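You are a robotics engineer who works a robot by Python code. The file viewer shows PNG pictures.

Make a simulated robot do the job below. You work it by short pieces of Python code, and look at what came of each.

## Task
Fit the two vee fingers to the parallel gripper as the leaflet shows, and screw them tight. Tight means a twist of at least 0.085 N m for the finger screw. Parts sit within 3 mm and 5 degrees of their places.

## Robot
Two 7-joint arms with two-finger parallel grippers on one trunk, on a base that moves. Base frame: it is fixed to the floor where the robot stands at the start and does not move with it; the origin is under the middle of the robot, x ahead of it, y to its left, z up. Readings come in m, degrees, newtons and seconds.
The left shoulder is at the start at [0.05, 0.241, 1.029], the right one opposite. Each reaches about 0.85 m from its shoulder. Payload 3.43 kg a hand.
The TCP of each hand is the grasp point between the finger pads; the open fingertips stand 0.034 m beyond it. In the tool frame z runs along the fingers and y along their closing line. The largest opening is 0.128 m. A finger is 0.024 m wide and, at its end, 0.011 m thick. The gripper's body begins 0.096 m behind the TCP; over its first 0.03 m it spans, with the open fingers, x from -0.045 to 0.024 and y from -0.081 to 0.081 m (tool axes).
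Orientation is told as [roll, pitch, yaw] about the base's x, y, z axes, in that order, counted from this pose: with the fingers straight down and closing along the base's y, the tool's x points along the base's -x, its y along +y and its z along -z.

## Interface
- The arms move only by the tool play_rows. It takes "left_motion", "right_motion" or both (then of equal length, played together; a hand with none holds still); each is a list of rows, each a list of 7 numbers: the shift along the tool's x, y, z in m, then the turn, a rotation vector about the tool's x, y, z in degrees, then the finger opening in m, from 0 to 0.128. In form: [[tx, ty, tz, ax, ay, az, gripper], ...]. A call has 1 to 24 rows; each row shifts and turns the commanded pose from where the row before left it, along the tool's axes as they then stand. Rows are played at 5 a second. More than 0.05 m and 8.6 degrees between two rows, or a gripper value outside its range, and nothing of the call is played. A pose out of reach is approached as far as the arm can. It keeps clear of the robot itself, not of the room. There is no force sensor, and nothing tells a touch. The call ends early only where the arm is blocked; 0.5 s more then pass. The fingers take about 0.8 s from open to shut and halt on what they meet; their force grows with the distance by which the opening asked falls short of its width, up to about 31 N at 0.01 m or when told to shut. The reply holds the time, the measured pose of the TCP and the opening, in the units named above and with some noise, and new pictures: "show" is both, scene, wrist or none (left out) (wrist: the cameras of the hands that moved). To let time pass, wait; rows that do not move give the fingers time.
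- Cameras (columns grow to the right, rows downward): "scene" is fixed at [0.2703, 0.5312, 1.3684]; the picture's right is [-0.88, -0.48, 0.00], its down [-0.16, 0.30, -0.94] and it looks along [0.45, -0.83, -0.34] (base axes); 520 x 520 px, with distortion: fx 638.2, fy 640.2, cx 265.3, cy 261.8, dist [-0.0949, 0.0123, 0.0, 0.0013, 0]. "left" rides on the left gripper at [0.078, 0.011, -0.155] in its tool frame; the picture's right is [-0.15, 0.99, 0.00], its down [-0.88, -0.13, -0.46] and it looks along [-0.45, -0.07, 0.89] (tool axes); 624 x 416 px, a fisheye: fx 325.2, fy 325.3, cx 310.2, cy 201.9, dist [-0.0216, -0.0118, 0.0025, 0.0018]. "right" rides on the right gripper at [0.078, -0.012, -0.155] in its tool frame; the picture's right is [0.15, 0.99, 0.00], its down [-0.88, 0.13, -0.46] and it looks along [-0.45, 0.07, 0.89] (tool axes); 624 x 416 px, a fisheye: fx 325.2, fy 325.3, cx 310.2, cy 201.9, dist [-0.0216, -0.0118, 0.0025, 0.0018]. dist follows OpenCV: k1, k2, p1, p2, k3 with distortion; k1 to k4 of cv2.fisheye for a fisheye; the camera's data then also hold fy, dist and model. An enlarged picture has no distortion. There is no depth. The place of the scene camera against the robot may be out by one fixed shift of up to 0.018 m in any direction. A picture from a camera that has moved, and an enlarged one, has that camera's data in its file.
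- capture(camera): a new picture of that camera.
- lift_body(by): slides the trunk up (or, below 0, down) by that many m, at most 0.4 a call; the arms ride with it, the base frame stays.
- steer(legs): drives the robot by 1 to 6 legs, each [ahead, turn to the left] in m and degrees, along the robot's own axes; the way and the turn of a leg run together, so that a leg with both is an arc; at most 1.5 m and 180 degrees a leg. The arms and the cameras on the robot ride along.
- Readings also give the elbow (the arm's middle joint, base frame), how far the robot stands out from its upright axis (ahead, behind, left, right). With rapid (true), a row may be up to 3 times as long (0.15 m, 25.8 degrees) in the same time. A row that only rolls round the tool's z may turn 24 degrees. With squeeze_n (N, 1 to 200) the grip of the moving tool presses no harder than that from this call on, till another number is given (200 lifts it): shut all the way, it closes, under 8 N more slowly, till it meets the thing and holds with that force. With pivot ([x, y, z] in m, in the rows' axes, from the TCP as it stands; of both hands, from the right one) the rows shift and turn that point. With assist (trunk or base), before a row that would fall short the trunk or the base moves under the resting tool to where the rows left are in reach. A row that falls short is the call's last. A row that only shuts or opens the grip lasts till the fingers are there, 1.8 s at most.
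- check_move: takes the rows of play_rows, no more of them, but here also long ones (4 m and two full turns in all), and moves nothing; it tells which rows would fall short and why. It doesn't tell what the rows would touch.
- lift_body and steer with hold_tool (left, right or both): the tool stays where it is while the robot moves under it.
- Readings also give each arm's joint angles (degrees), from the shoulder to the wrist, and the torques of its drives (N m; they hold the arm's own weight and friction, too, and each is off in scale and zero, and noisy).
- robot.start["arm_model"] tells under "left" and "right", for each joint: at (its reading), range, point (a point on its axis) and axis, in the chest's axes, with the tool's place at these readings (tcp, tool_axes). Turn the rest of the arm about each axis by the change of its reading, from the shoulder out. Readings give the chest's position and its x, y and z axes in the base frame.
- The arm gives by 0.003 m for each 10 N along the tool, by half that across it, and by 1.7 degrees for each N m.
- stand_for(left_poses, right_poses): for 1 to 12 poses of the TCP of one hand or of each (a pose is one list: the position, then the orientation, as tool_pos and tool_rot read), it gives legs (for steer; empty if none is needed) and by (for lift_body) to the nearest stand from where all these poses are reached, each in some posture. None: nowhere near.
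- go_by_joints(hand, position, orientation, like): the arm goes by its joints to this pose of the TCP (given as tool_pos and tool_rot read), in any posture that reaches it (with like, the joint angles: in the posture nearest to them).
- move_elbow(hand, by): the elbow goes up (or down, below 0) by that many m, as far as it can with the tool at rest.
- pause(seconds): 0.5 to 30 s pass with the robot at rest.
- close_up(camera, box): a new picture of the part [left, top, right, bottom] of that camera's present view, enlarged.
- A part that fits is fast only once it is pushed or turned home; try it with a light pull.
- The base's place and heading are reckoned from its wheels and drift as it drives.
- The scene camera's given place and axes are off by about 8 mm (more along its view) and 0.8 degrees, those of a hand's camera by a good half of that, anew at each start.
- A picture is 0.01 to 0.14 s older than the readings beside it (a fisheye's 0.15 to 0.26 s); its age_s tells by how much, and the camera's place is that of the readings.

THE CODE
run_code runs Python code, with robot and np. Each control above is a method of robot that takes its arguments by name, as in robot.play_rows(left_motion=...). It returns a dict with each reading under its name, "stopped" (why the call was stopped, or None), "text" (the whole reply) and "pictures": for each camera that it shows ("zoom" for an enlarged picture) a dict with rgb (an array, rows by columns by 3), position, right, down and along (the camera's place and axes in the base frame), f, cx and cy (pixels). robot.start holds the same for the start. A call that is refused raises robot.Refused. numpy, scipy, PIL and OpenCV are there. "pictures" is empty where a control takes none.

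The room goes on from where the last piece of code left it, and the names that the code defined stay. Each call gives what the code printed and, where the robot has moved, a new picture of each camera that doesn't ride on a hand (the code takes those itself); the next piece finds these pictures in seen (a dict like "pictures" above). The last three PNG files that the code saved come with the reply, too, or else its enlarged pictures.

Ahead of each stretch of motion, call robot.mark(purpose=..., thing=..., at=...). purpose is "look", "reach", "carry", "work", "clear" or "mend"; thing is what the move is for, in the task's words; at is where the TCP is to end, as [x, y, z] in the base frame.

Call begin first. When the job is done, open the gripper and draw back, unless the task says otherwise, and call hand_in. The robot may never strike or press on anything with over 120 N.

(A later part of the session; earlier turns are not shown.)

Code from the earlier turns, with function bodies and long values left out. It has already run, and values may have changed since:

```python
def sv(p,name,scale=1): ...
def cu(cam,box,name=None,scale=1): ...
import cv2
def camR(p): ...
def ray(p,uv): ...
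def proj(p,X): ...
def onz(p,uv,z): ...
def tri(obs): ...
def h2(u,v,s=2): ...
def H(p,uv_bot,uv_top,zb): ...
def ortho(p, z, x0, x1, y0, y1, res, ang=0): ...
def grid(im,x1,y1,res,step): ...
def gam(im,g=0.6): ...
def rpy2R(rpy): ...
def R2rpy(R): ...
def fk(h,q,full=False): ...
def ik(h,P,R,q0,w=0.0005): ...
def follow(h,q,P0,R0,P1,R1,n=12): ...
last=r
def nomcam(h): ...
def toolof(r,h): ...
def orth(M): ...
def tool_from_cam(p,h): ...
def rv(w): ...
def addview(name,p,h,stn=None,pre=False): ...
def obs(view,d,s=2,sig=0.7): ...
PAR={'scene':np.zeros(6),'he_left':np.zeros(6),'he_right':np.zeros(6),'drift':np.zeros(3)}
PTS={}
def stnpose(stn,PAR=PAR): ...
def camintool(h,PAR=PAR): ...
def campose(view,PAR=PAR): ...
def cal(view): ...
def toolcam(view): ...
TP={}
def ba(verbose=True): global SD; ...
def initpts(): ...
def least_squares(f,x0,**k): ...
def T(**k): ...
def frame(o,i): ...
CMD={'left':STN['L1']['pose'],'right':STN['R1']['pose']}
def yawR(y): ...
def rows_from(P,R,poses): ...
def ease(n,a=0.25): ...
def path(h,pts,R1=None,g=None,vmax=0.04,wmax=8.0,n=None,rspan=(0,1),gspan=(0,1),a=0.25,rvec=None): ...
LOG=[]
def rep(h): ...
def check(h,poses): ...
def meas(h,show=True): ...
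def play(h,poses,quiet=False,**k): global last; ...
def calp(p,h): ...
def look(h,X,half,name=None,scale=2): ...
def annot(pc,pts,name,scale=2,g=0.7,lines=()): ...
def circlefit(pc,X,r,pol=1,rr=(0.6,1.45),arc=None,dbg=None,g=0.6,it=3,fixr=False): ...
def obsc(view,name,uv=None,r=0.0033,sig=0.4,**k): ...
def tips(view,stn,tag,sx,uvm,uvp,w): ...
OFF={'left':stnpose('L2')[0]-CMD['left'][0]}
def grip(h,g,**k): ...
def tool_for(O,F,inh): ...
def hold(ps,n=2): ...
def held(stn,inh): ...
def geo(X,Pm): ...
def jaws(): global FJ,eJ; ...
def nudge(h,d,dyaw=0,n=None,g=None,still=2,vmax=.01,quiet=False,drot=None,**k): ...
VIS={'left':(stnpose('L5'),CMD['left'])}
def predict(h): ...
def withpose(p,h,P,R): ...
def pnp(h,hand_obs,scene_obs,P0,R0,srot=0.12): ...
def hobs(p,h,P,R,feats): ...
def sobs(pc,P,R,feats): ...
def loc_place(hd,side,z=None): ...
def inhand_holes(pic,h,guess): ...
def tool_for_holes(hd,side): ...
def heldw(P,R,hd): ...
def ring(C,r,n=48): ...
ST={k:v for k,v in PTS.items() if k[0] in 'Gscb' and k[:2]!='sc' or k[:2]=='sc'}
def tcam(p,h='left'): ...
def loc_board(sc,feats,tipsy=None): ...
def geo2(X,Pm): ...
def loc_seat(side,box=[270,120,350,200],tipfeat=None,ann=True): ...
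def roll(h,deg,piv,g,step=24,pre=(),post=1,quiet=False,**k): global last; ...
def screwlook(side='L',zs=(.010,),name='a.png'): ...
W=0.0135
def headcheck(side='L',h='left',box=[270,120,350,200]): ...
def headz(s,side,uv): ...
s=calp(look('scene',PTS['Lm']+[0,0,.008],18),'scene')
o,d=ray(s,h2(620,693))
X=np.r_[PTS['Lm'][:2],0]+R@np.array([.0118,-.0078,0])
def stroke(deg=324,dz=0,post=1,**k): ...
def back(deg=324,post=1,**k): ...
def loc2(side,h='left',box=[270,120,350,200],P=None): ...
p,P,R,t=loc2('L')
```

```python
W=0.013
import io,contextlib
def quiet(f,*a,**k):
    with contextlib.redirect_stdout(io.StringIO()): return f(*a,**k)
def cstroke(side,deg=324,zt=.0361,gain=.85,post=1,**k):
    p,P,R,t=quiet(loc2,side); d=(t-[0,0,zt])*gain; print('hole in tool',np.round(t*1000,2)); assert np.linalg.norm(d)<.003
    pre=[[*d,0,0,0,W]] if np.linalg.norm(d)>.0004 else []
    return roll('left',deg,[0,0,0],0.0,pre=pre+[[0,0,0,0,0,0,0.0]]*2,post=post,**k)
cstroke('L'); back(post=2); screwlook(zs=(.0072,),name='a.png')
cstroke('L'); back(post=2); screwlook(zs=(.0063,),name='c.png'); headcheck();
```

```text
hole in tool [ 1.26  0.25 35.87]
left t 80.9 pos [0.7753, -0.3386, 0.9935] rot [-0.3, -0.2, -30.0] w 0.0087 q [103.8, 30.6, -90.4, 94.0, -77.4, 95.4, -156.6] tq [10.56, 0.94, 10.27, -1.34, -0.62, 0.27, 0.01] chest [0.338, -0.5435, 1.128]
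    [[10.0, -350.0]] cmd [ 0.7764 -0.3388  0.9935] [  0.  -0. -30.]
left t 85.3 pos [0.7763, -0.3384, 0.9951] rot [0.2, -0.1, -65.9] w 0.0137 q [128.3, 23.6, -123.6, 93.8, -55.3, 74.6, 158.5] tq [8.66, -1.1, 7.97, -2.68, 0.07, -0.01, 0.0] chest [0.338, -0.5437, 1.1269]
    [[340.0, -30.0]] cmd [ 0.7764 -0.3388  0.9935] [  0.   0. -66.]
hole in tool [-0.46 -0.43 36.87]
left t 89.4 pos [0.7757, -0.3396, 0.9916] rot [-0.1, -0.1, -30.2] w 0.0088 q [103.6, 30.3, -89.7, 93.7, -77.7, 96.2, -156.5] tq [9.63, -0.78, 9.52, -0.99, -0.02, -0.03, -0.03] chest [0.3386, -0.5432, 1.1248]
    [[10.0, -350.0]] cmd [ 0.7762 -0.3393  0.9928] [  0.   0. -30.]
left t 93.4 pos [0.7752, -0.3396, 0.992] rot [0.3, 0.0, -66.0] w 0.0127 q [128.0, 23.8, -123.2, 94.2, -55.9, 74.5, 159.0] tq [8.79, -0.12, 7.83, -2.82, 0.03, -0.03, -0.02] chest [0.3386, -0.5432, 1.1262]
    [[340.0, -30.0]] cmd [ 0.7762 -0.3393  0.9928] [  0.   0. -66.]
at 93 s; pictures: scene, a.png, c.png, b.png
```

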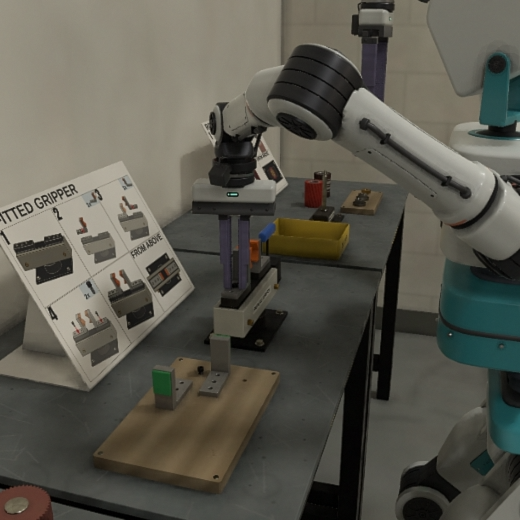

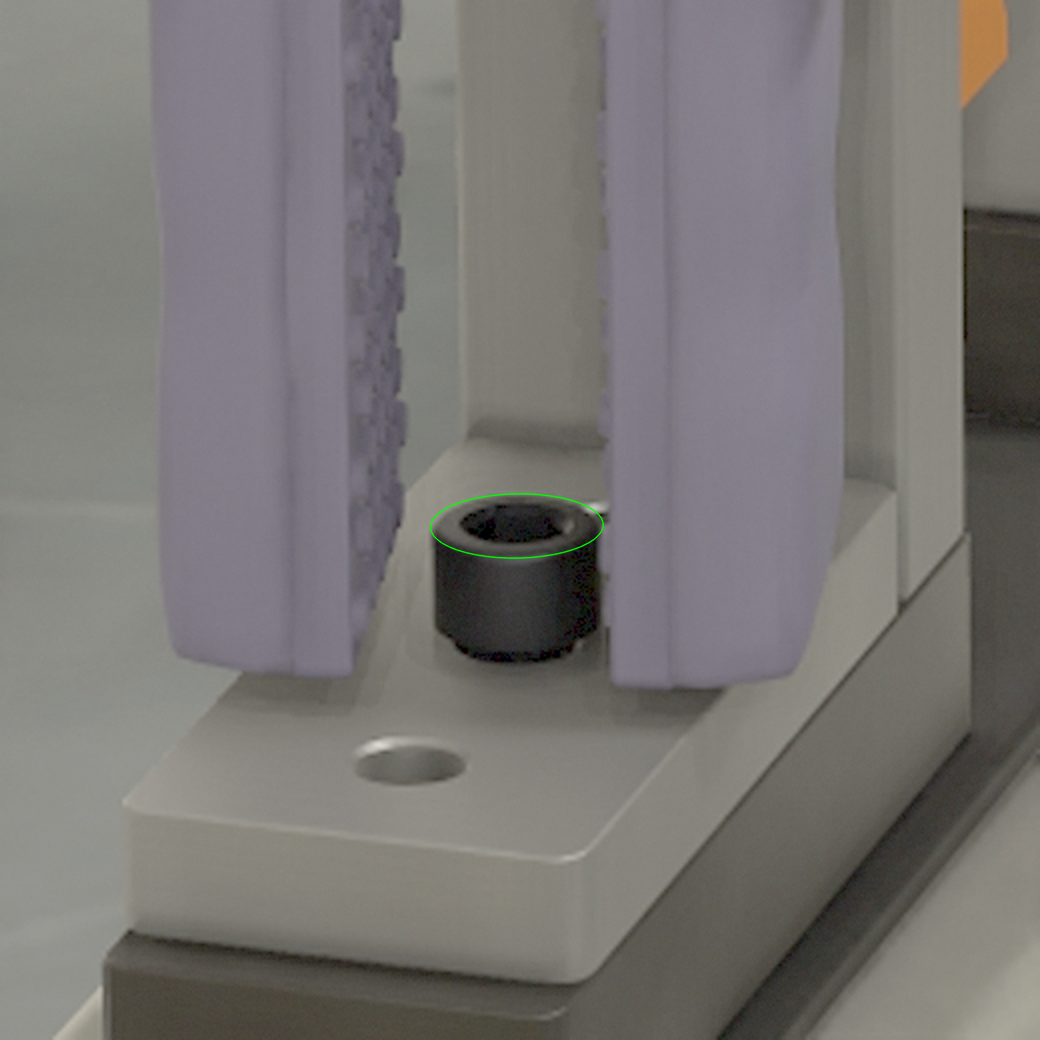

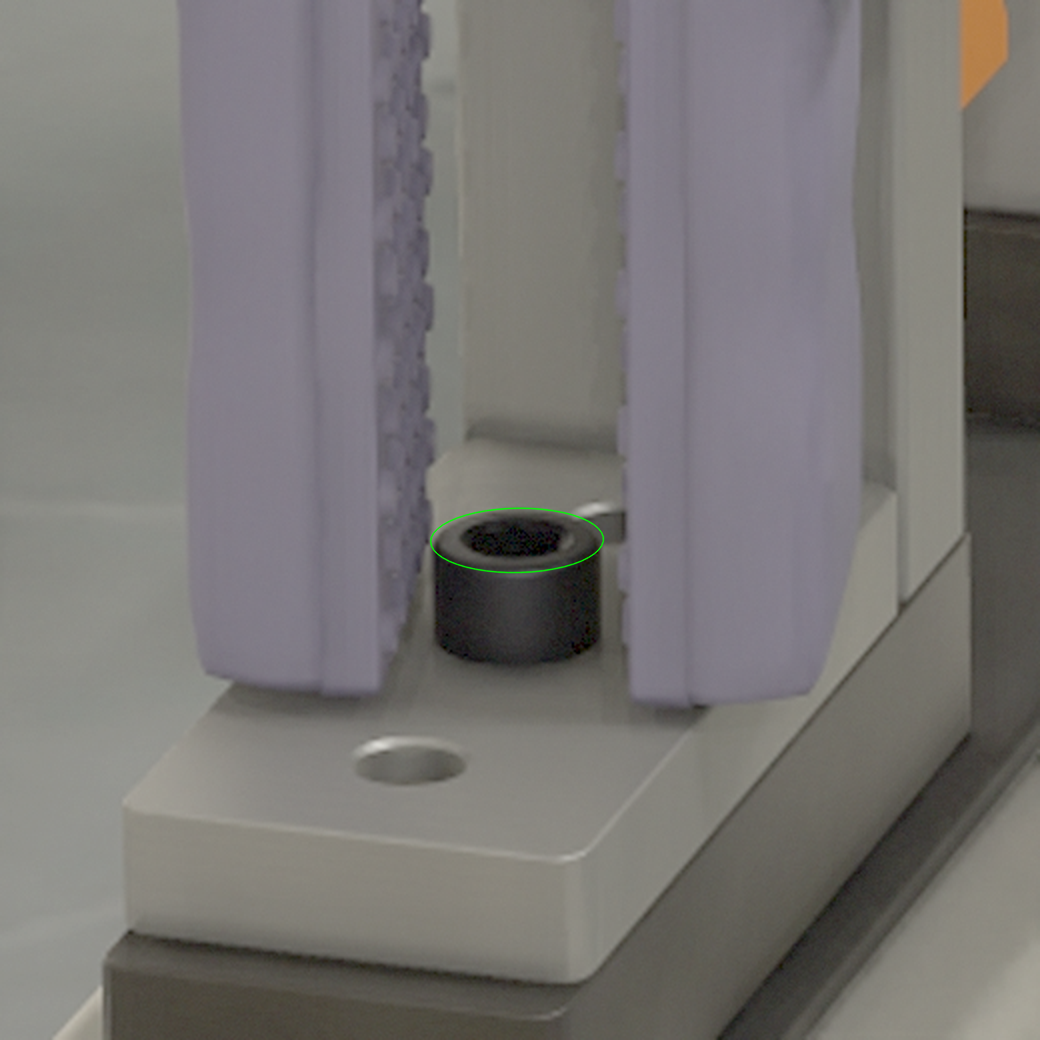

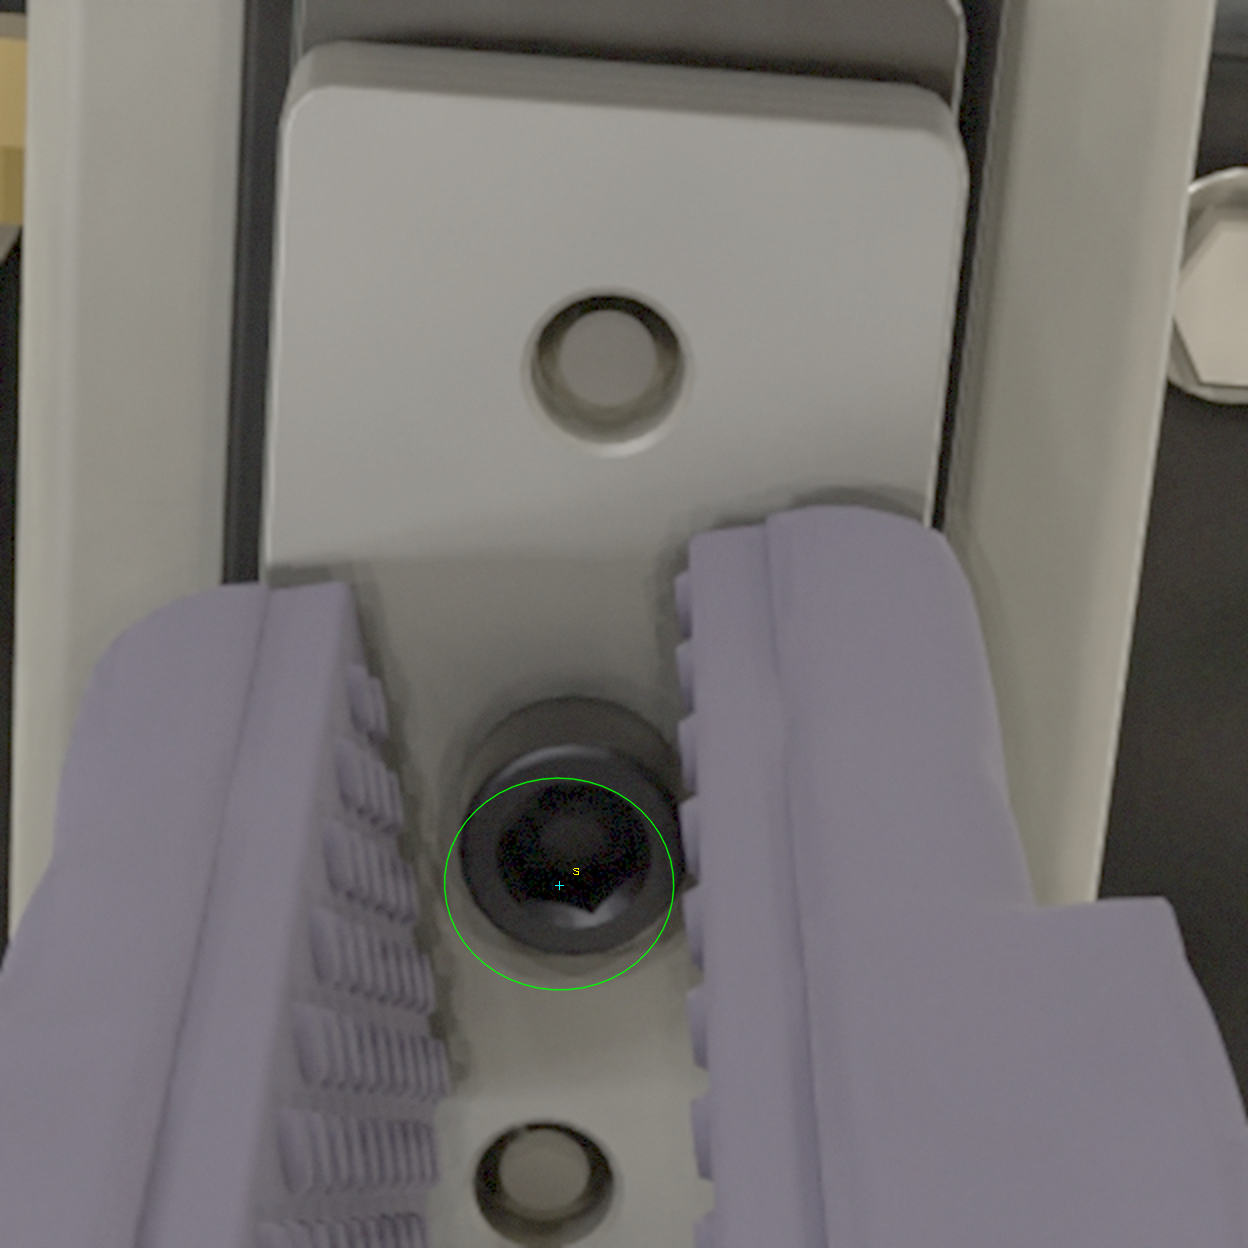

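```python
def tq7(h='left'): return last[h+'_joint torques'][6]
def hexpic(h='left'):
    p=cu(h,[286,150,334,198]); return gam(p['rgb'],.4)
cstroke('L',96,zt=.0355,quiet=True); print(96,tq7(),last['left_gripper_width']); ims=[hexpic()]; tot=96
while tot<300:
    roll('left',24,[0,0,0],0.0,post=0,quiet=True); tot+=24; print(tot,tq7(),last['left_gripper_width'],last['left_tool_rot'],last['time_s']); ims.append(hexpic())
    if abs(tq7())>0.13: break
def sheet(ims,name,w=4,s=.5):
    ims=[cv2.resize(i,None,fx=s,fy=s,interpolation=cv2.INTER_AREA) for i in ims]
    while len(ims)%w: ims.append(ims[0]*0)
    sv(np.vstack([np.hstack(ims[i:i+w]) for i in range(0,len(ims),w)]),name)
sheet(ims,'a.png'); rep('left')
```

```text
hole in tool [ 0.37  0.61 35.71]
96 0.03 0.0083
120 0.03 0.0083 [0.0, 0.0, 173.8] 96.3
144 -0.02 0.0083 [-0.2, 0.0, 149.8] 96.9
168 0.05 0.0083 [-0.1, -0.1, 126.2] 98.0
192 -0.03 0.0083 [0.1, -0.2, 102.0] 98.6
216 -0.07 0.0088 [0.3, 0.1, 78.0] 99.3
240 -0.05 0.0089 [0.1, -0.2, 54.2] 100.0
264 0.01 0.0084 [0.0, -0.2, 30.4] 100.5
288 -0.07 0.0087 [-0.2, -0.3, 6.3] 101.1
312 -0.03 0.0087 [-0.4, -0.1, -18.3] 101.8
left t 101.8 pos [0.7762, -0.3396, 0.9938] rot [-0.4, -0.1, -18.3] w 0.0087 q [104.2, 30.5, -90.4, 93.6, -77.0, 95.7, -145.0] tq [10.45, 0.32, 9.91, -1.66, -0.38, 0.42, -0.03] chest [0.3386, -0.5424, 1.1253]
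at 102 s; pictures: scene, a.png
```

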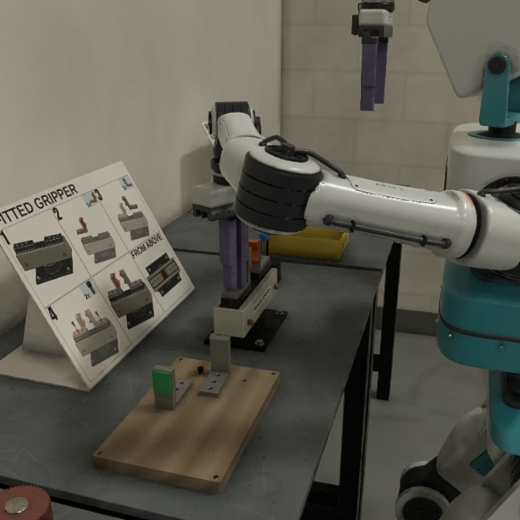

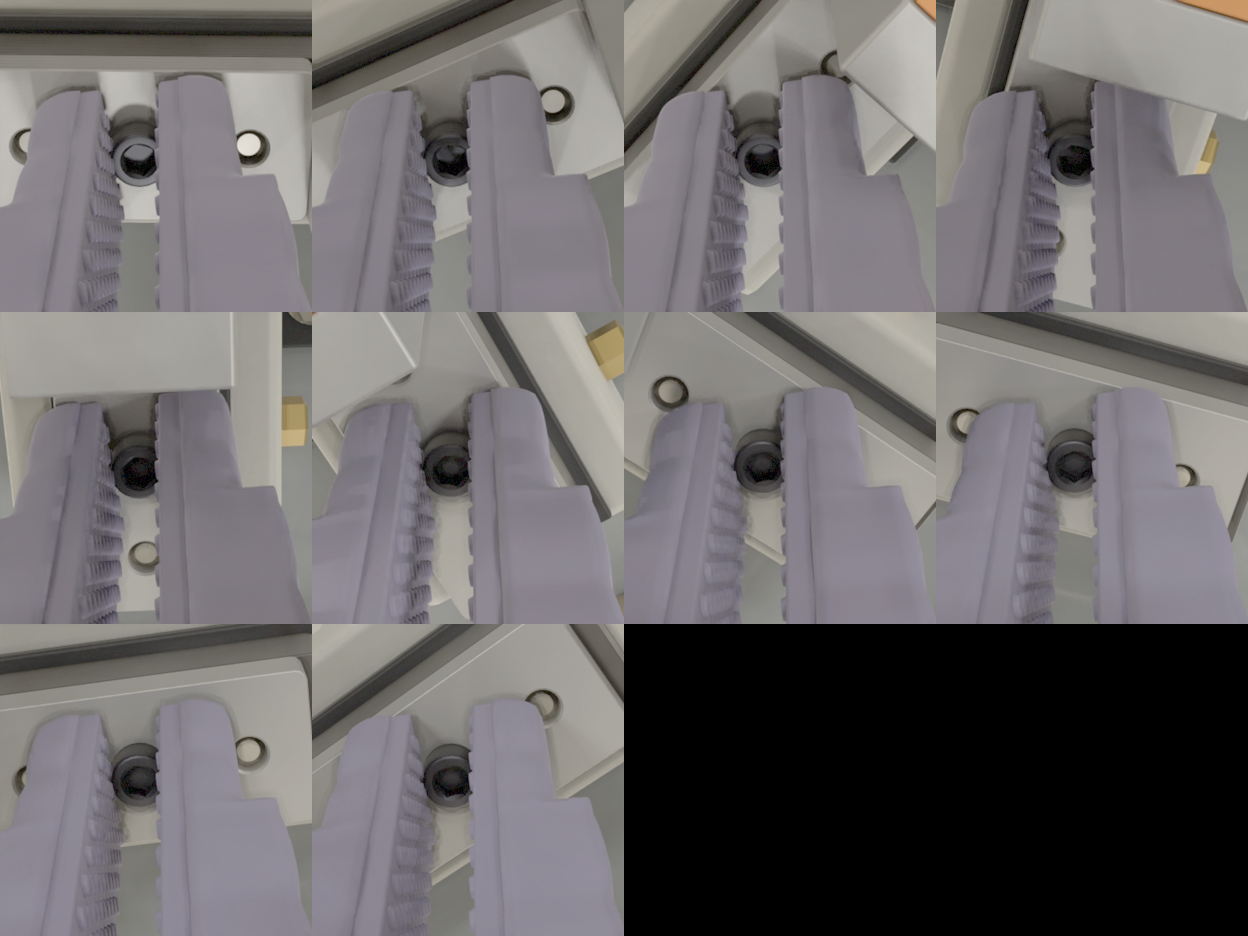

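```python
cr=[cv2.resize(cv2.GaussianBlur(i[250:380,210:340],(0,0),.8),None,fx=2.4,fy=2.4,interpolation=cv2.INTER_CUBIC) for i in ims]
cr=[np.clip((c.astype(float)-15)*2.4,0,255).astype('u1') for c in cr]
sheet(cr,'a.png',4,1)
print(np.array([l['left_joint torques'][6] for l in LOG]), np.mean([l['left_joint torques'][6] for l in LOG[:-6]]), np.std([l['left_joint torques'][6] for l in LOG[:-6]]))
print(np.mean([l['right_joint torques'][6] for l in LOG]), np.std([l['right_joint torques'][6] for l in LOG]))
```

```text
[-0.02  0.    0.02  0.04 -0.01  0.06  0.01  0.04  0.03 -0.01  0.04  0.    0.04  0.03  0.03 -0.03  0.03 -0.03  0.01 -0.02  0.05  0.   -0.05 -0.03  0.01  0.
 -0.03 -0.02  0.03  0.03 -0.02  0.05 -0.03 -0.07 -0.05  0.01 -0.07 -0.03] 0.008749999999999999 0.02880429655450728
-0.10710526315789472 0.010980340023697402
at 102 s; pictures: a.png
```

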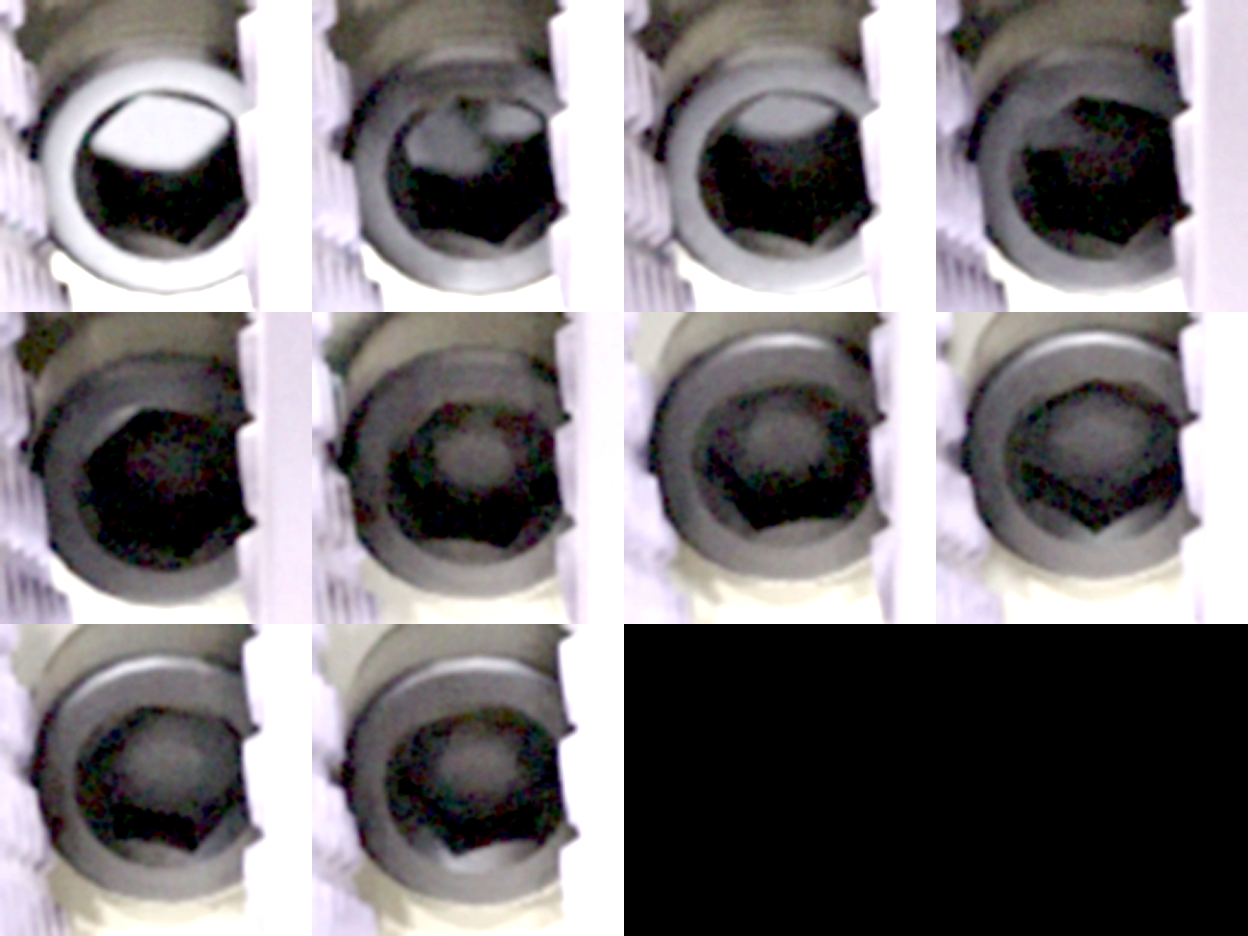

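```python
P0,R0_=CMD['left']; y0=R2rpy(R0_)[2]; print(P0,y0)
robot.mark(purpose='clear',thing='first finger screw',at=(P0+[0,0,.05]).tolist())
play('left',[(P0,R0_,0.016),(P0,R0_,0.016)],quiet=True)
hx1=cu('left',[286,150,334,198]); hx1b=cu('left',[270,120,350,200]); hx1s=calp(look('scene',PTS['Lm']+[0,0,.008],18),'scene')
gS=np.r_[PTS['sc2'][:2],0.904]
robot.mark(purpose='reach',thing='second finger screw',at=gS.tolist())
OFF['left']=np.array([-.0012,-.0003,-.0008]); pre=gS+[0,0,.066]-OFF['left']
pp=path('left',[P0+[0,0,.055],[pre[0],pre[1],1.05],pre+[0,0,.04]],g=0.022,n=24,gspan=(.2,.4),a=.15)
ys=y0+np.minimum(np.maximum(np.arange(24)-1,0)*8.55,195.5-y0)
ps=[(p[0],yawR(y),p[2]) for p,y in zip(pp,ys)]
print(np.array([np.r_[p[0],y] for p,y in zip(ps,ys)])[::3]); print(check('left',ps))
play('left',ps,quiet=True)
play('left',hold(path('left',[pre],yawR(195.5),n=5,rspan=(0,.95),a=0)))
p,P,R=meas('left')
o1=cu('left',[235,85,385,235]); addview('o1',o1,'left','L11'); annot(cal('o1'),{k:PTS[k] for k in ST},'a.png')
o3=look('scene',PTS['sc2']+[0,0,.035],50); addview('o3',o3,'scene')
annot(cal('o3'),{f'{sx}{sy}':P+R@np.array([.0118*sx,sy*.0121,.034]) for sx in(-1,1) for sy in(-1,1)},'b.png')
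sv(gam(hx1['rgb'],.4),'c.png',1.5)
```

```text
[ 0.7765 -0.3388  0.9926] -18.000000000000014
[[  0.7765  -0.3388   0.9955 -18.    ]
 [  0.7765  -0.3388   1.0197  -0.9   ]
 [  0.775   -0.3265   1.0453  24.75  ]
 [  0.7712  -0.2971   1.0484  50.4   ]
 [  0.7674  -0.2672   1.0489  76.05  ]
 [  0.7636  -0.2374   1.0494 101.7   ]
 [  0.7599  -0.2084   1.0461 127.35  ]
 [  0.7591  -0.2024   1.0194 153.    ]]
every row is in reach
left t 109.9 pos [0.7581, -0.203, 0.9715] rot [0.1, 0.0, -164.3] w 0.0216 q [116.3, 47.9, -111.3, 97.3, -72.9, 86.7, 50.9] tq [8.72, -2.8, 9.02, -1.33, 0.02, -0.09, 0.0] chest [0.3372, -0.5416, 1.1273]
left cam-derived [ 0.758  -0.203   0.9724] [   0.19   -0.   -164.29] minus cmd mm [-1.16 -0.61  1.57] deg [-0.18 -0.05  0.21]
at 110 s; pictures: scene, a.png, b.png, c.png
```

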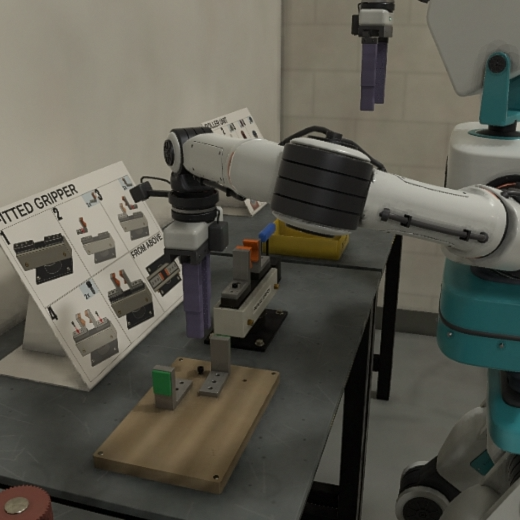

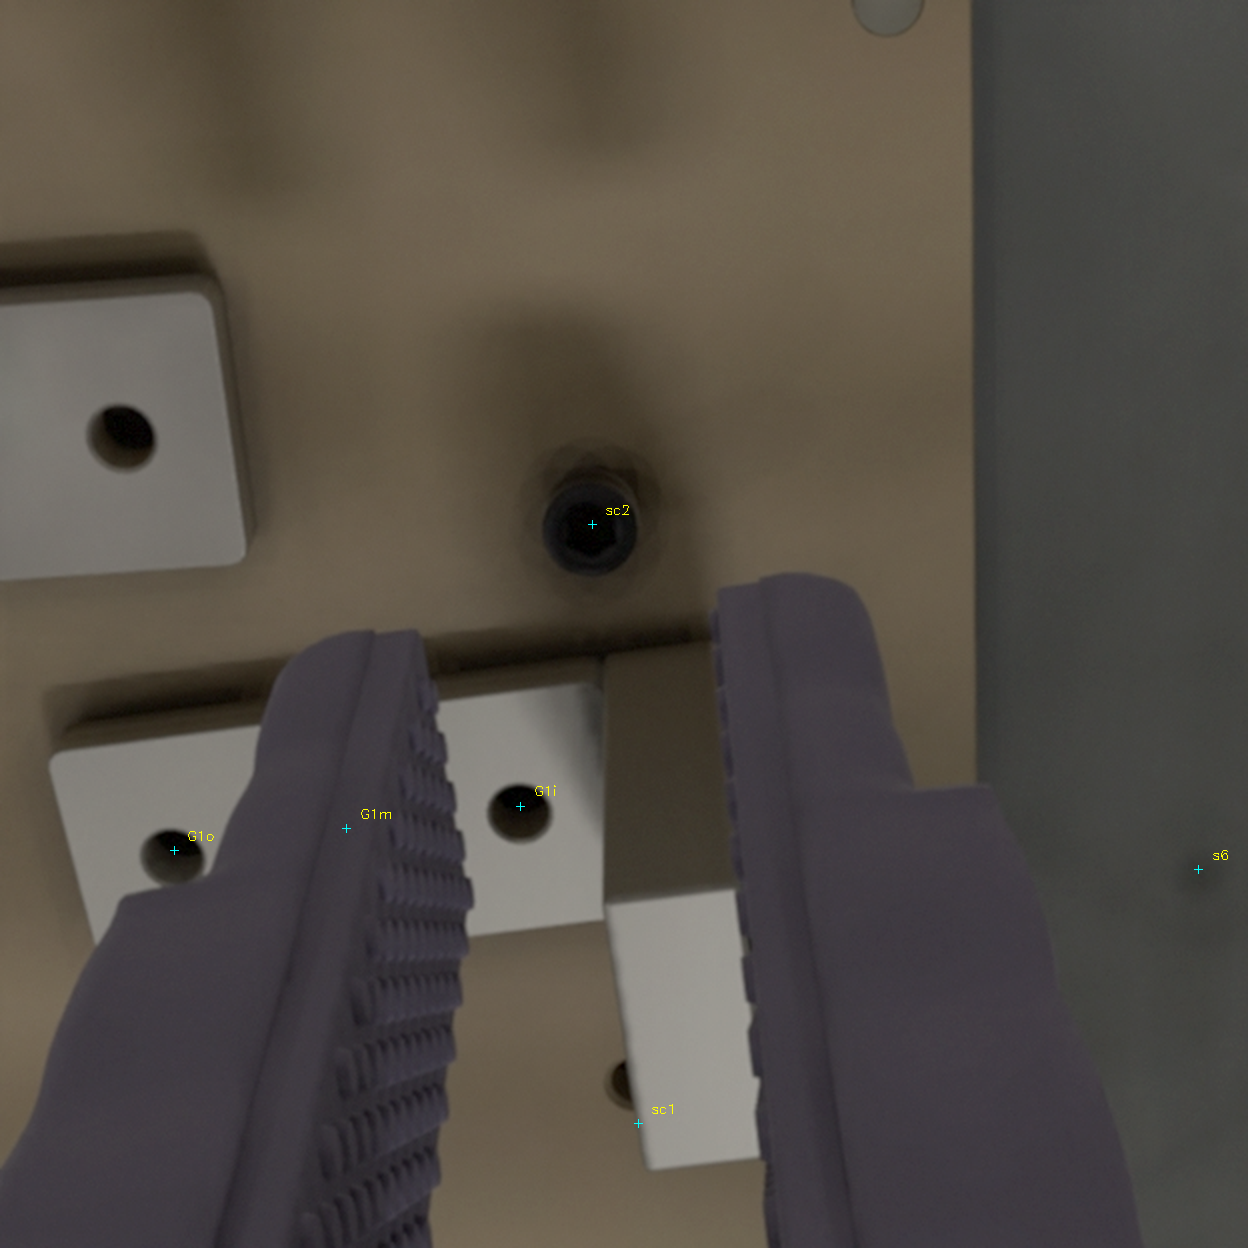

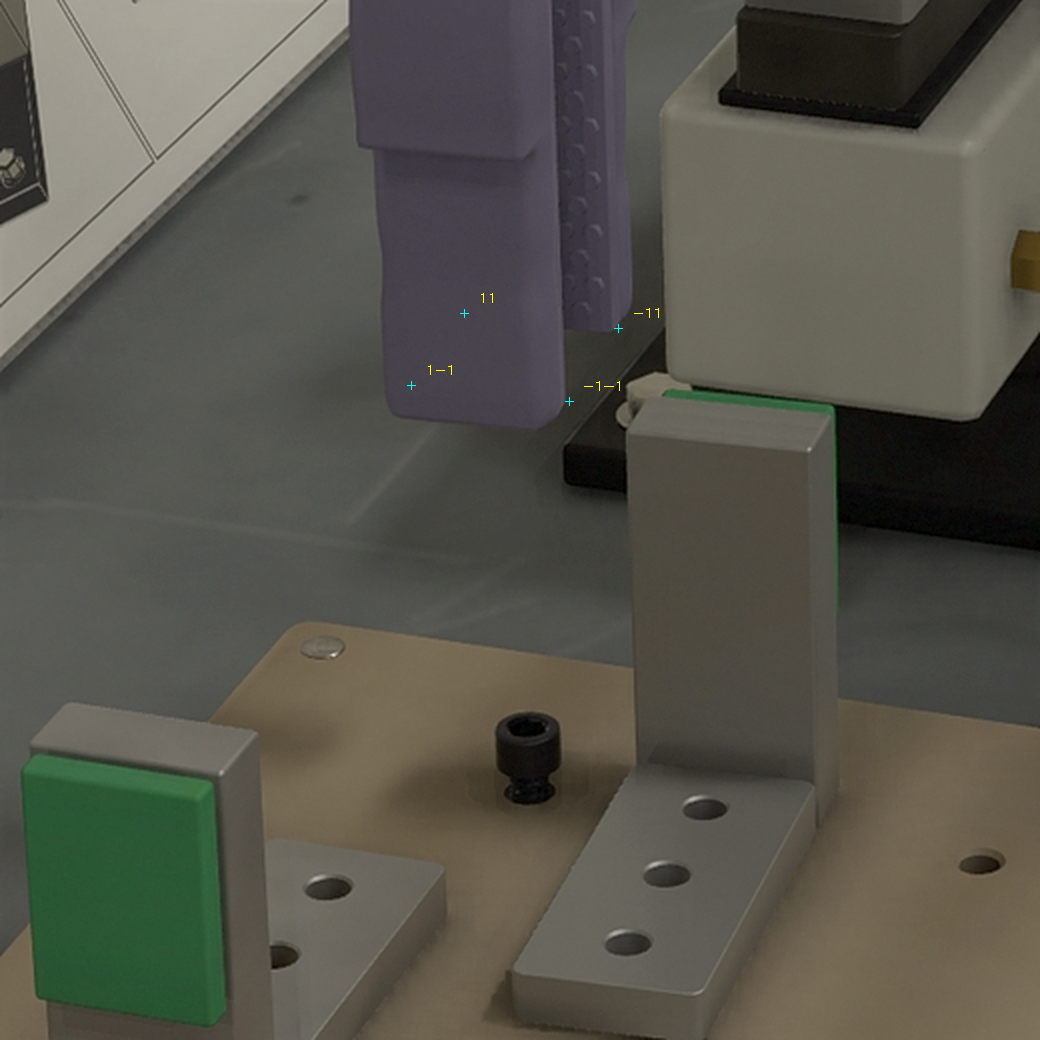

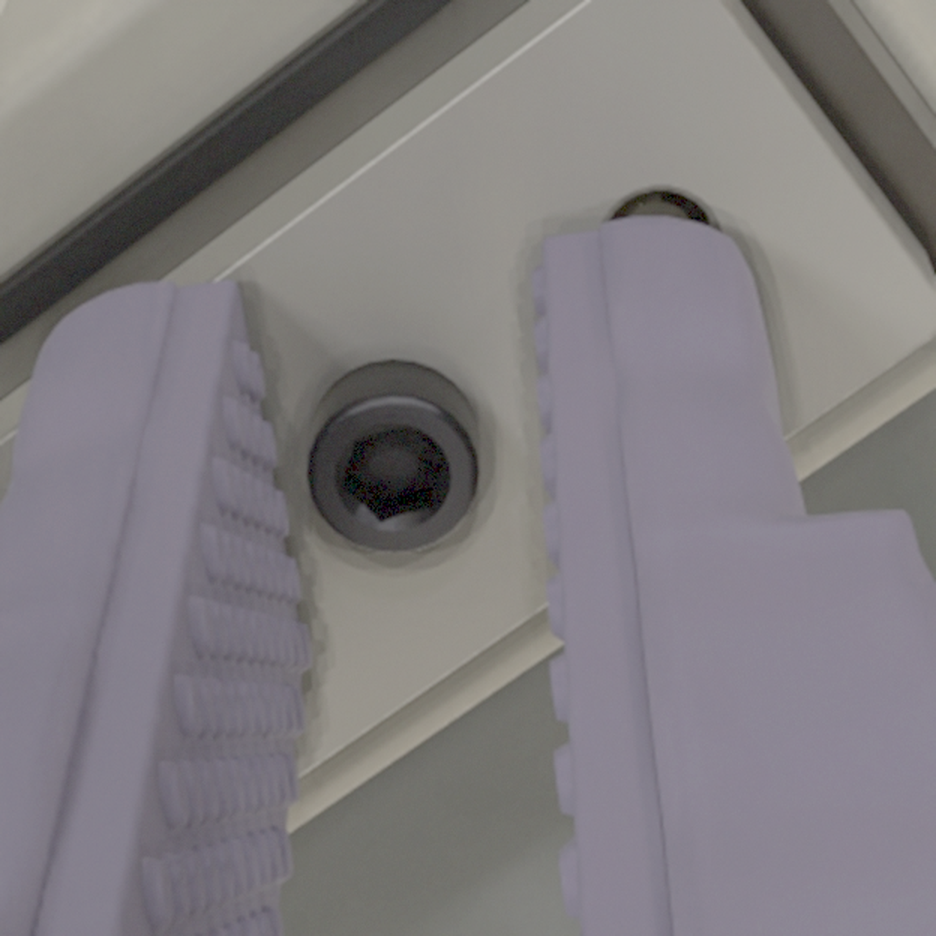

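```python
obsc('o1','G1i',(520,813)); obsc('o1','G1o',(173,857))
obs('o1',dict(sc2=(590,531),s6=(1198,874)),sig=1.0)
obs('o3',dict(sc2=(528,727),c3=(322,647),G1i=(704,807),G1m=(666,874),G1o=(628,942)))
obs('o3',{'t11b':(613,331)},sig=1.5); TP['t11b']=('L11',np.array([-.0117,.0119,.034]),[.3,.3,.3])
ba(False); P,R=stnpose('L11'); VIS['left']=((P,R),CMD['left']); print(PAR['s_L11'],(P-CMD['left'][0])*1000)
print('screw in tool',R.T@(PTS['sc2']-P)*1000)
tgt=PTS['sc2']+[0,0,.0273]
nudge('left',tgt-P,vmax=.018)
def loc_board2():
    p=cu('left',[235,85,385,235]); P,R=predict('left'); R=tool_from_cam(p,'left')[1]
    p2=cu('left',[200,0,440,160])
    ho=hobs(p,'left',P,R,[(PTS['G1i'],.0032,{})])+hobs(p2,'left',P,R,[(PTS['c3'],.0033,dict(pol=-1))])
    P,R=pnp('left',ho,[],P,R); VIS['left']=((P,R),CMD['left'])
    print('screw in tool',np.round(R.T@(PTS['sc2']-P)*1000,2))
    annot(withpose(p,'left',P,R),{'s':PTS['sc2']},'a.png',g=.5,lines=[ring(PTS['sc2'],.0048),ring(PTS['G1i'],.0032)])
    s=calp(look('scene',PTS['sc2']+[0,0,.02],43),'scene')
    annot(s,{f'{sx}{sy}':P+R@np.array([.0118*sx,sy*.0119,.034]) for sx in(-1,1) for sy in(-1,1)},'b.png')
    return p,s,P,R
p,s,P,R=loc_board2()
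```

```text
o1 G1i [519.3 814. ] d 6.75 e 0.06
o1 G1o [171.5 858.1] d 6.73 e 0.06
[ 0.5247  0.0151 -0.6436 -0.0323  0.0001 -0.0296] [-0.6365 -0.5934  0.9236]
screw in tool [-0.5127 -0.8376 93.8781]
left t 111.4 pos [0.7588, -0.2026, 0.9053] rot [0.1, -0.1, -164.4] w 0.0216 q [110.3, 48.1, -115.1, 99.1, -78.0, 78.6, 51.9] tq [8.96, -1.92, 9.24, -0.87, 0.04, -0.1, 0.05] chest [0.3371, -0.5414, 1.1273]
  feat d 6.95 e 0.04 shift [-1.7  -0.45]
  feat d 6.31 e 0.03 shift [-1.24 -0.37]
pnp [ 1.17  0.37 -0.84 -0.01 -0.01 -0.08] res [-0.2 -0.1  0.3  0.2]
screw in tool [-1.24 -0.01 26.46]
at 111 s; pictures: scene, a.png, b.png
```

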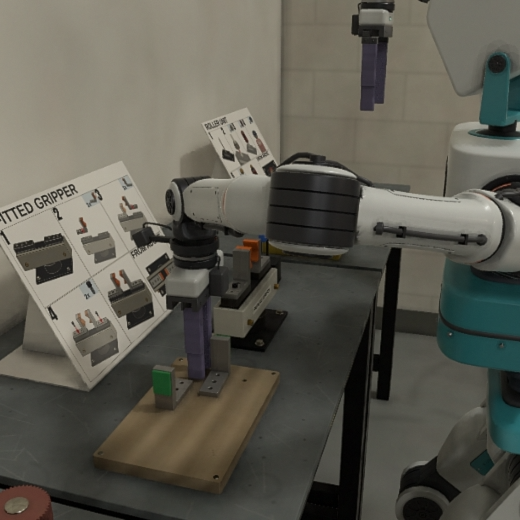

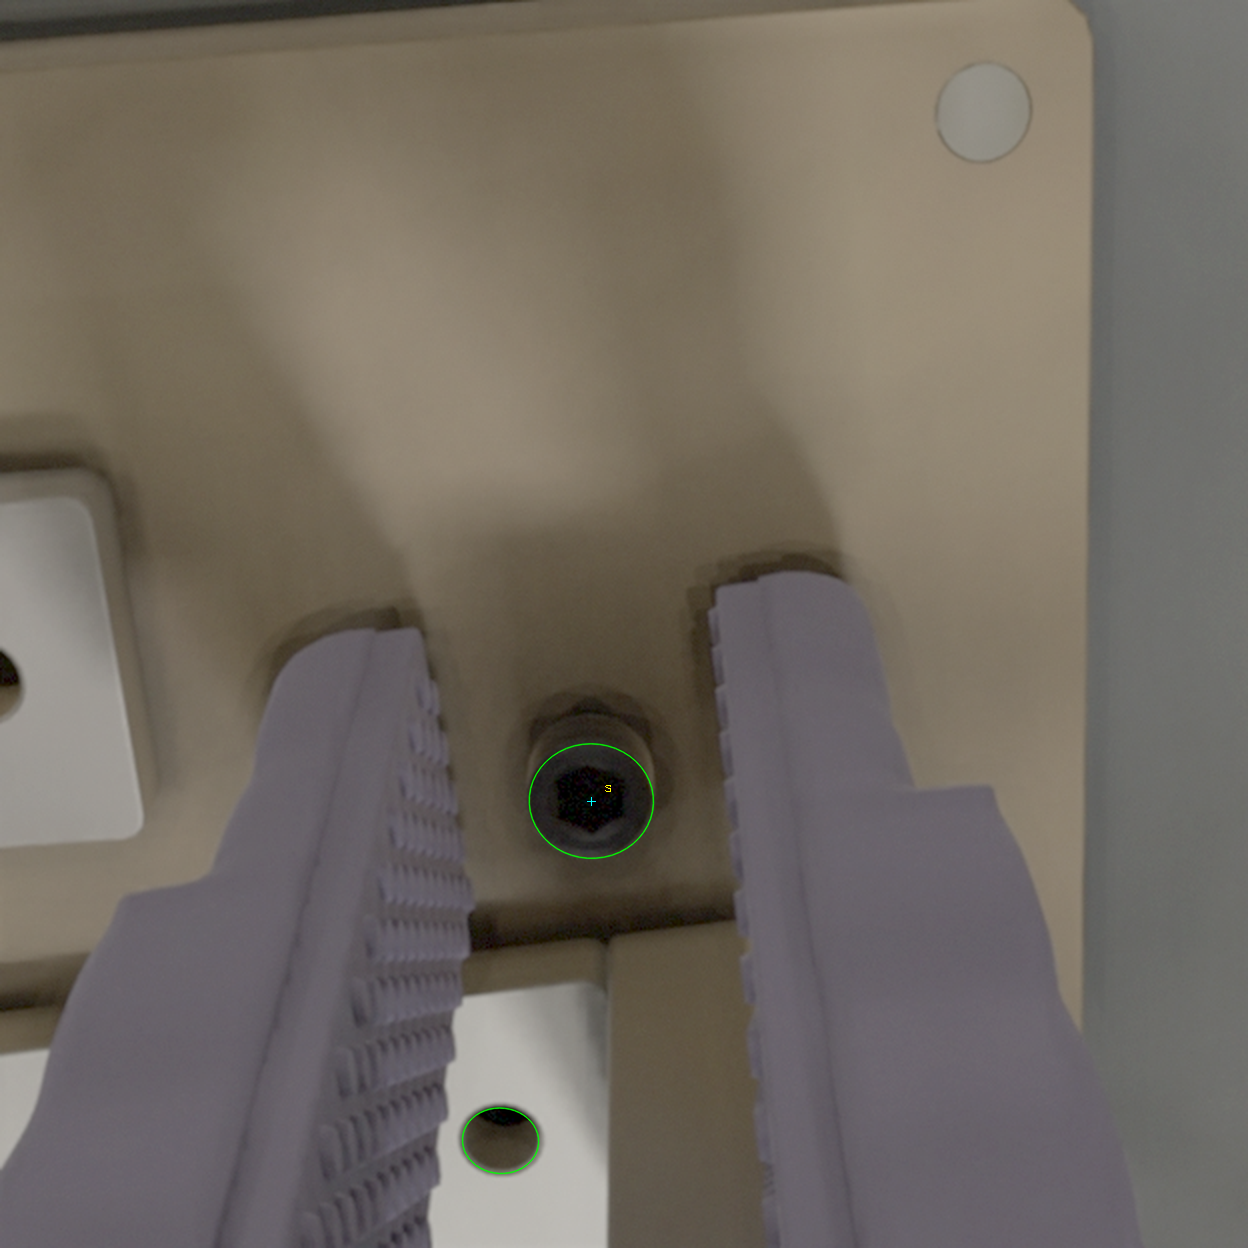

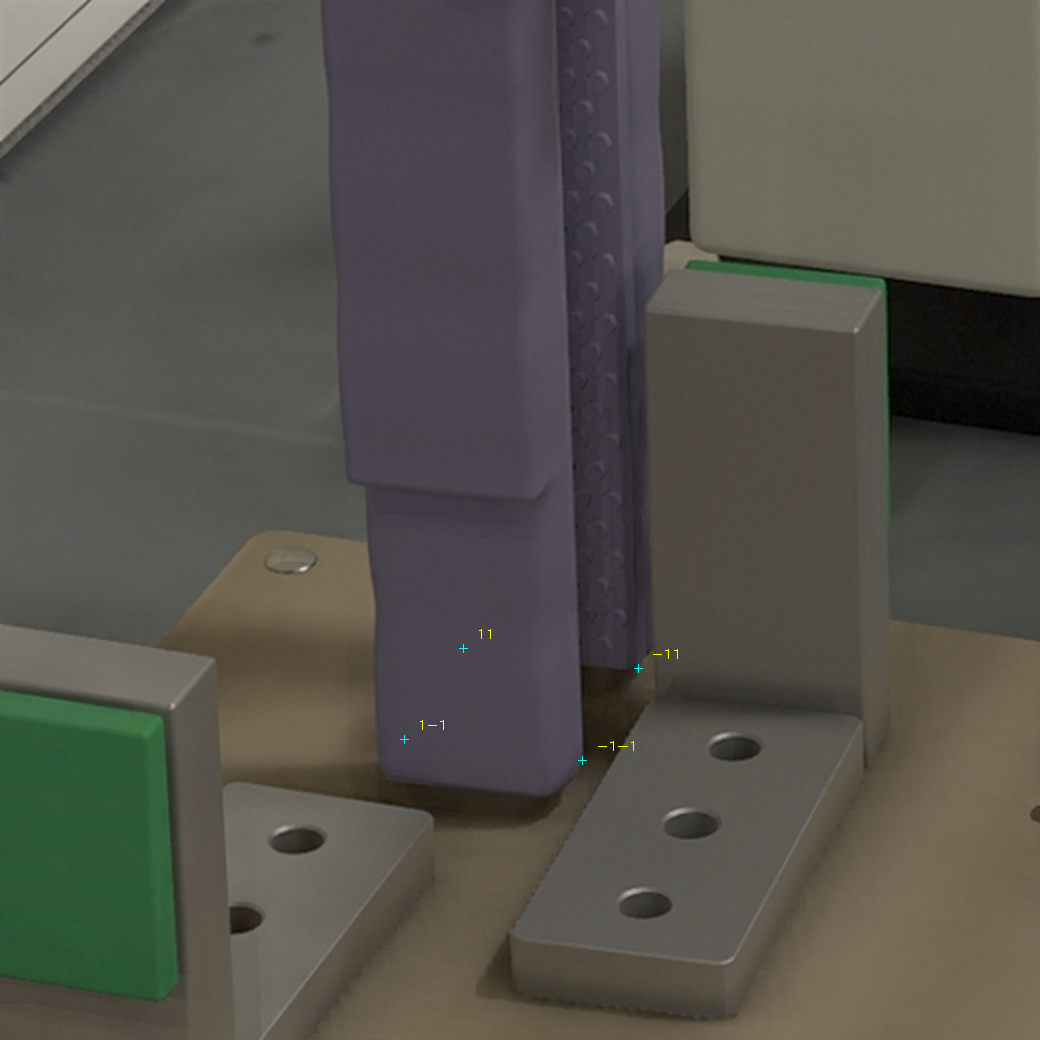

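```python
Pc,Rc=CMD['left']; Pn=Pc+R@np.array([-.0011,0,-.0005])
play('left',[(Pn,Rc,0.022),(Pn,Rc,0.0)]+[(Pn,Rc,0.0)]*3)
m2=cu('left',[270,120,350,200]); annot(tcam(m2),{'s':np.array([0,0,.027])},'a.png',g=.45,lines=[ring(np.array([0,0,.027]),.0048)])
```

```text
left t 112.9 pos [0.7572, -0.2025, 0.9059] rot [0.1, 0.0, -164.4] w 0.0086 q [110.5, 48.2, -115.0, 99.4, -77.9, 78.7, 52.1] tq [8.87, -2.88, 9.23, -0.95, 0.08, -0.11, 0.01] chest [0.3372, -0.5414, 1.1273]
at 113 s; pictures: scene, a.png
```

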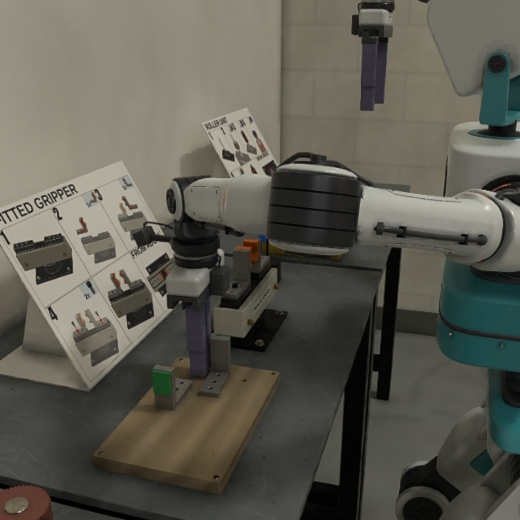

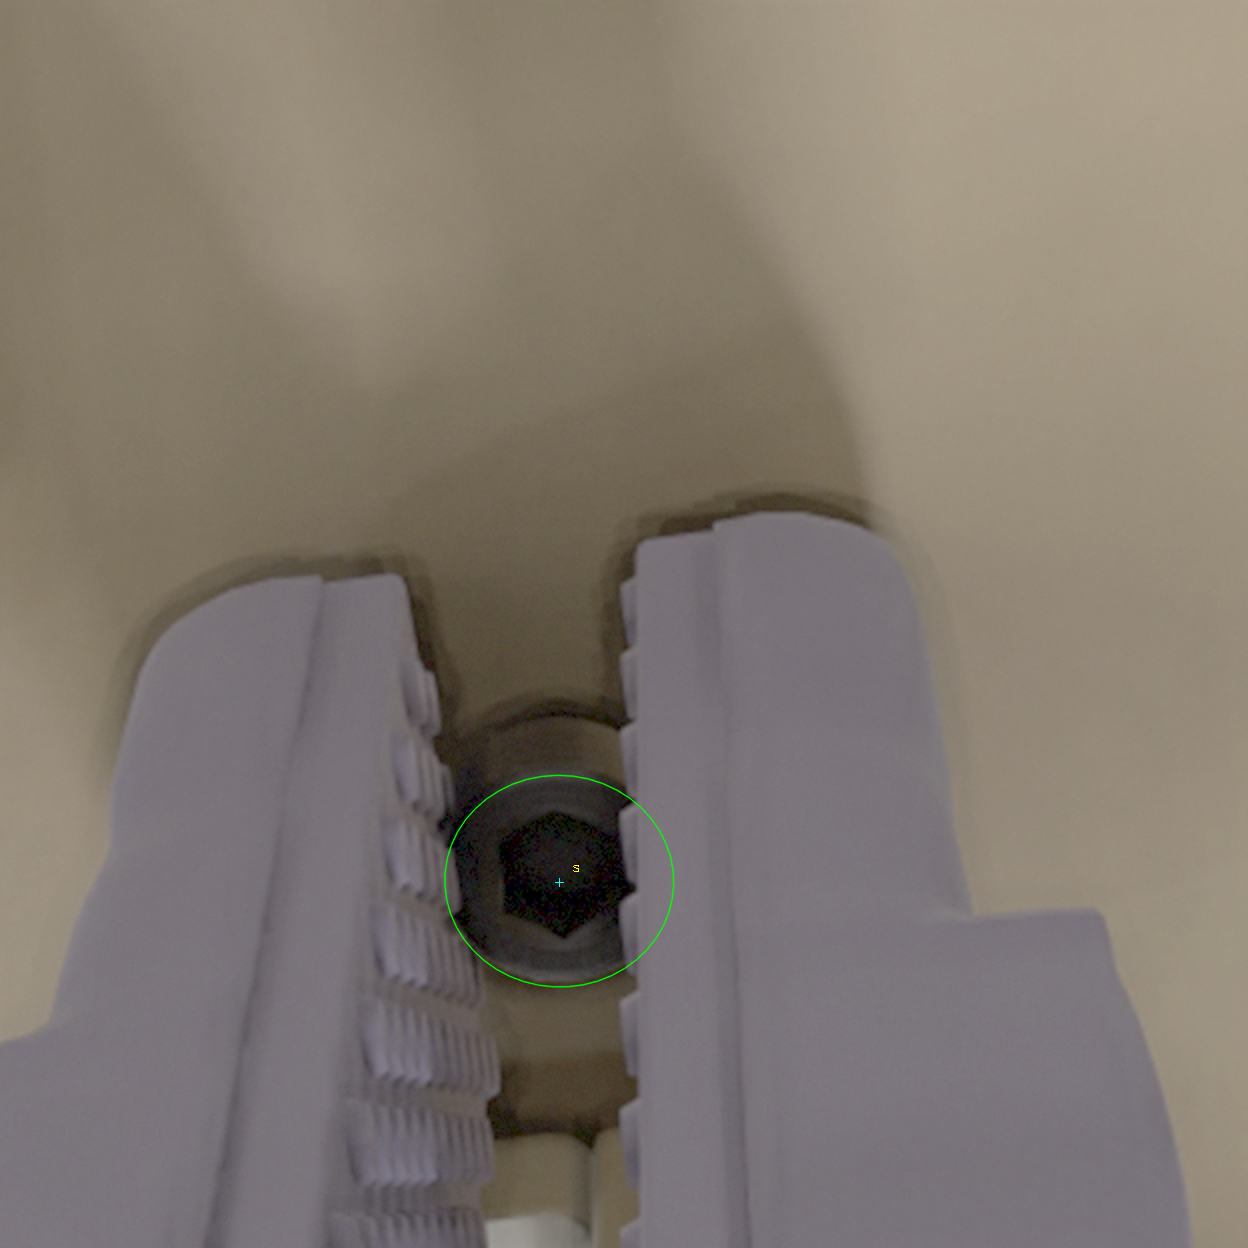

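```python
for n,k in (('Ro','pRo'),('Rm','hR'),('Ri','pRi')): PTS[n]=np.r_[PTS[k][:2],PTS['Lm'][2]]
robot.mark(purpose='carry',thing='second finger screw',at=(PTS['Rm']+[0,0,.038]).tolist())
P0,R0_=CMD['left']; pre=PTS['Rm']+[0,0,.058]
pp=path('left',[P0+[0,0,.12],[0.782,-0.33,1.085],[pre[0],pre[1],1.09],pre],yawR(285),n=22,rspan=(.2,.86),a=.3)
ps=hold(pp); rw=np.array(rows_from(*CMD['left'],ps)); print(np.round(np.linalg.norm(rw[:,:3],axis=1)*1000),np.round(rw[:,5],1)); print(np.array([p[0] for p in pp]))
print(check('left',ps))
```

```text
[ 6. 10. 14. 18. 22. 26. 26. 26. 26. 26. 26. 26. 26. 26. 26. 26. 25. 21. 18. 14. 10.  6.  0.  0.] [ 0.   0.   0.   0.   0.  -1.4 -7.9 -7.9 -7.9 -7.9 -7.9 -7.9 -7.9 -7.9 -7.9 -7.9 -7.7 -1.8  0.   0.   0.   0.   0.   0. ]
[[ 0.7574 -0.2024  0.9107]
 [ 0.7574 -0.2024  0.9206]
 [ 0.7574 -0.2024  0.9345]
 [ 0.7574 -0.2024  0.9525]
 [ 0.7574 -0.2024  0.9744]
 [ 0.7584 -0.2075  0.9997]
 [ 0.7608 -0.2201  1.0226]
 [ 0.7644 -0.2388  1.0406]
 [ 0.7688 -0.2617  1.0527]
 [ 0.7734 -0.2852  1.0638]
 [ 0.7778 -0.3095  1.073 ]
 [ 0.7822 -0.3345  1.08  ]
 [ 0.7864 -0.3601  1.0846]
 [ 0.7904 -0.3861  1.087 ]
 [ 0.7943 -0.4121  1.0879]
 [ 0.7982 -0.4382  1.0888]
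 [ 0.8017 -0.462   1.0817]
 [ 0.8033 -0.4724  1.0631]
 [ 0.8033 -0.4726  1.0451]
 [ 0.8033 -0.4726  1.0312]
 [ 0.8033 -0.4726  1.0213]
 [ 0.8033 -0.4726  1.0153]]
every row is in reach
at 113 s; pictures: scene
```

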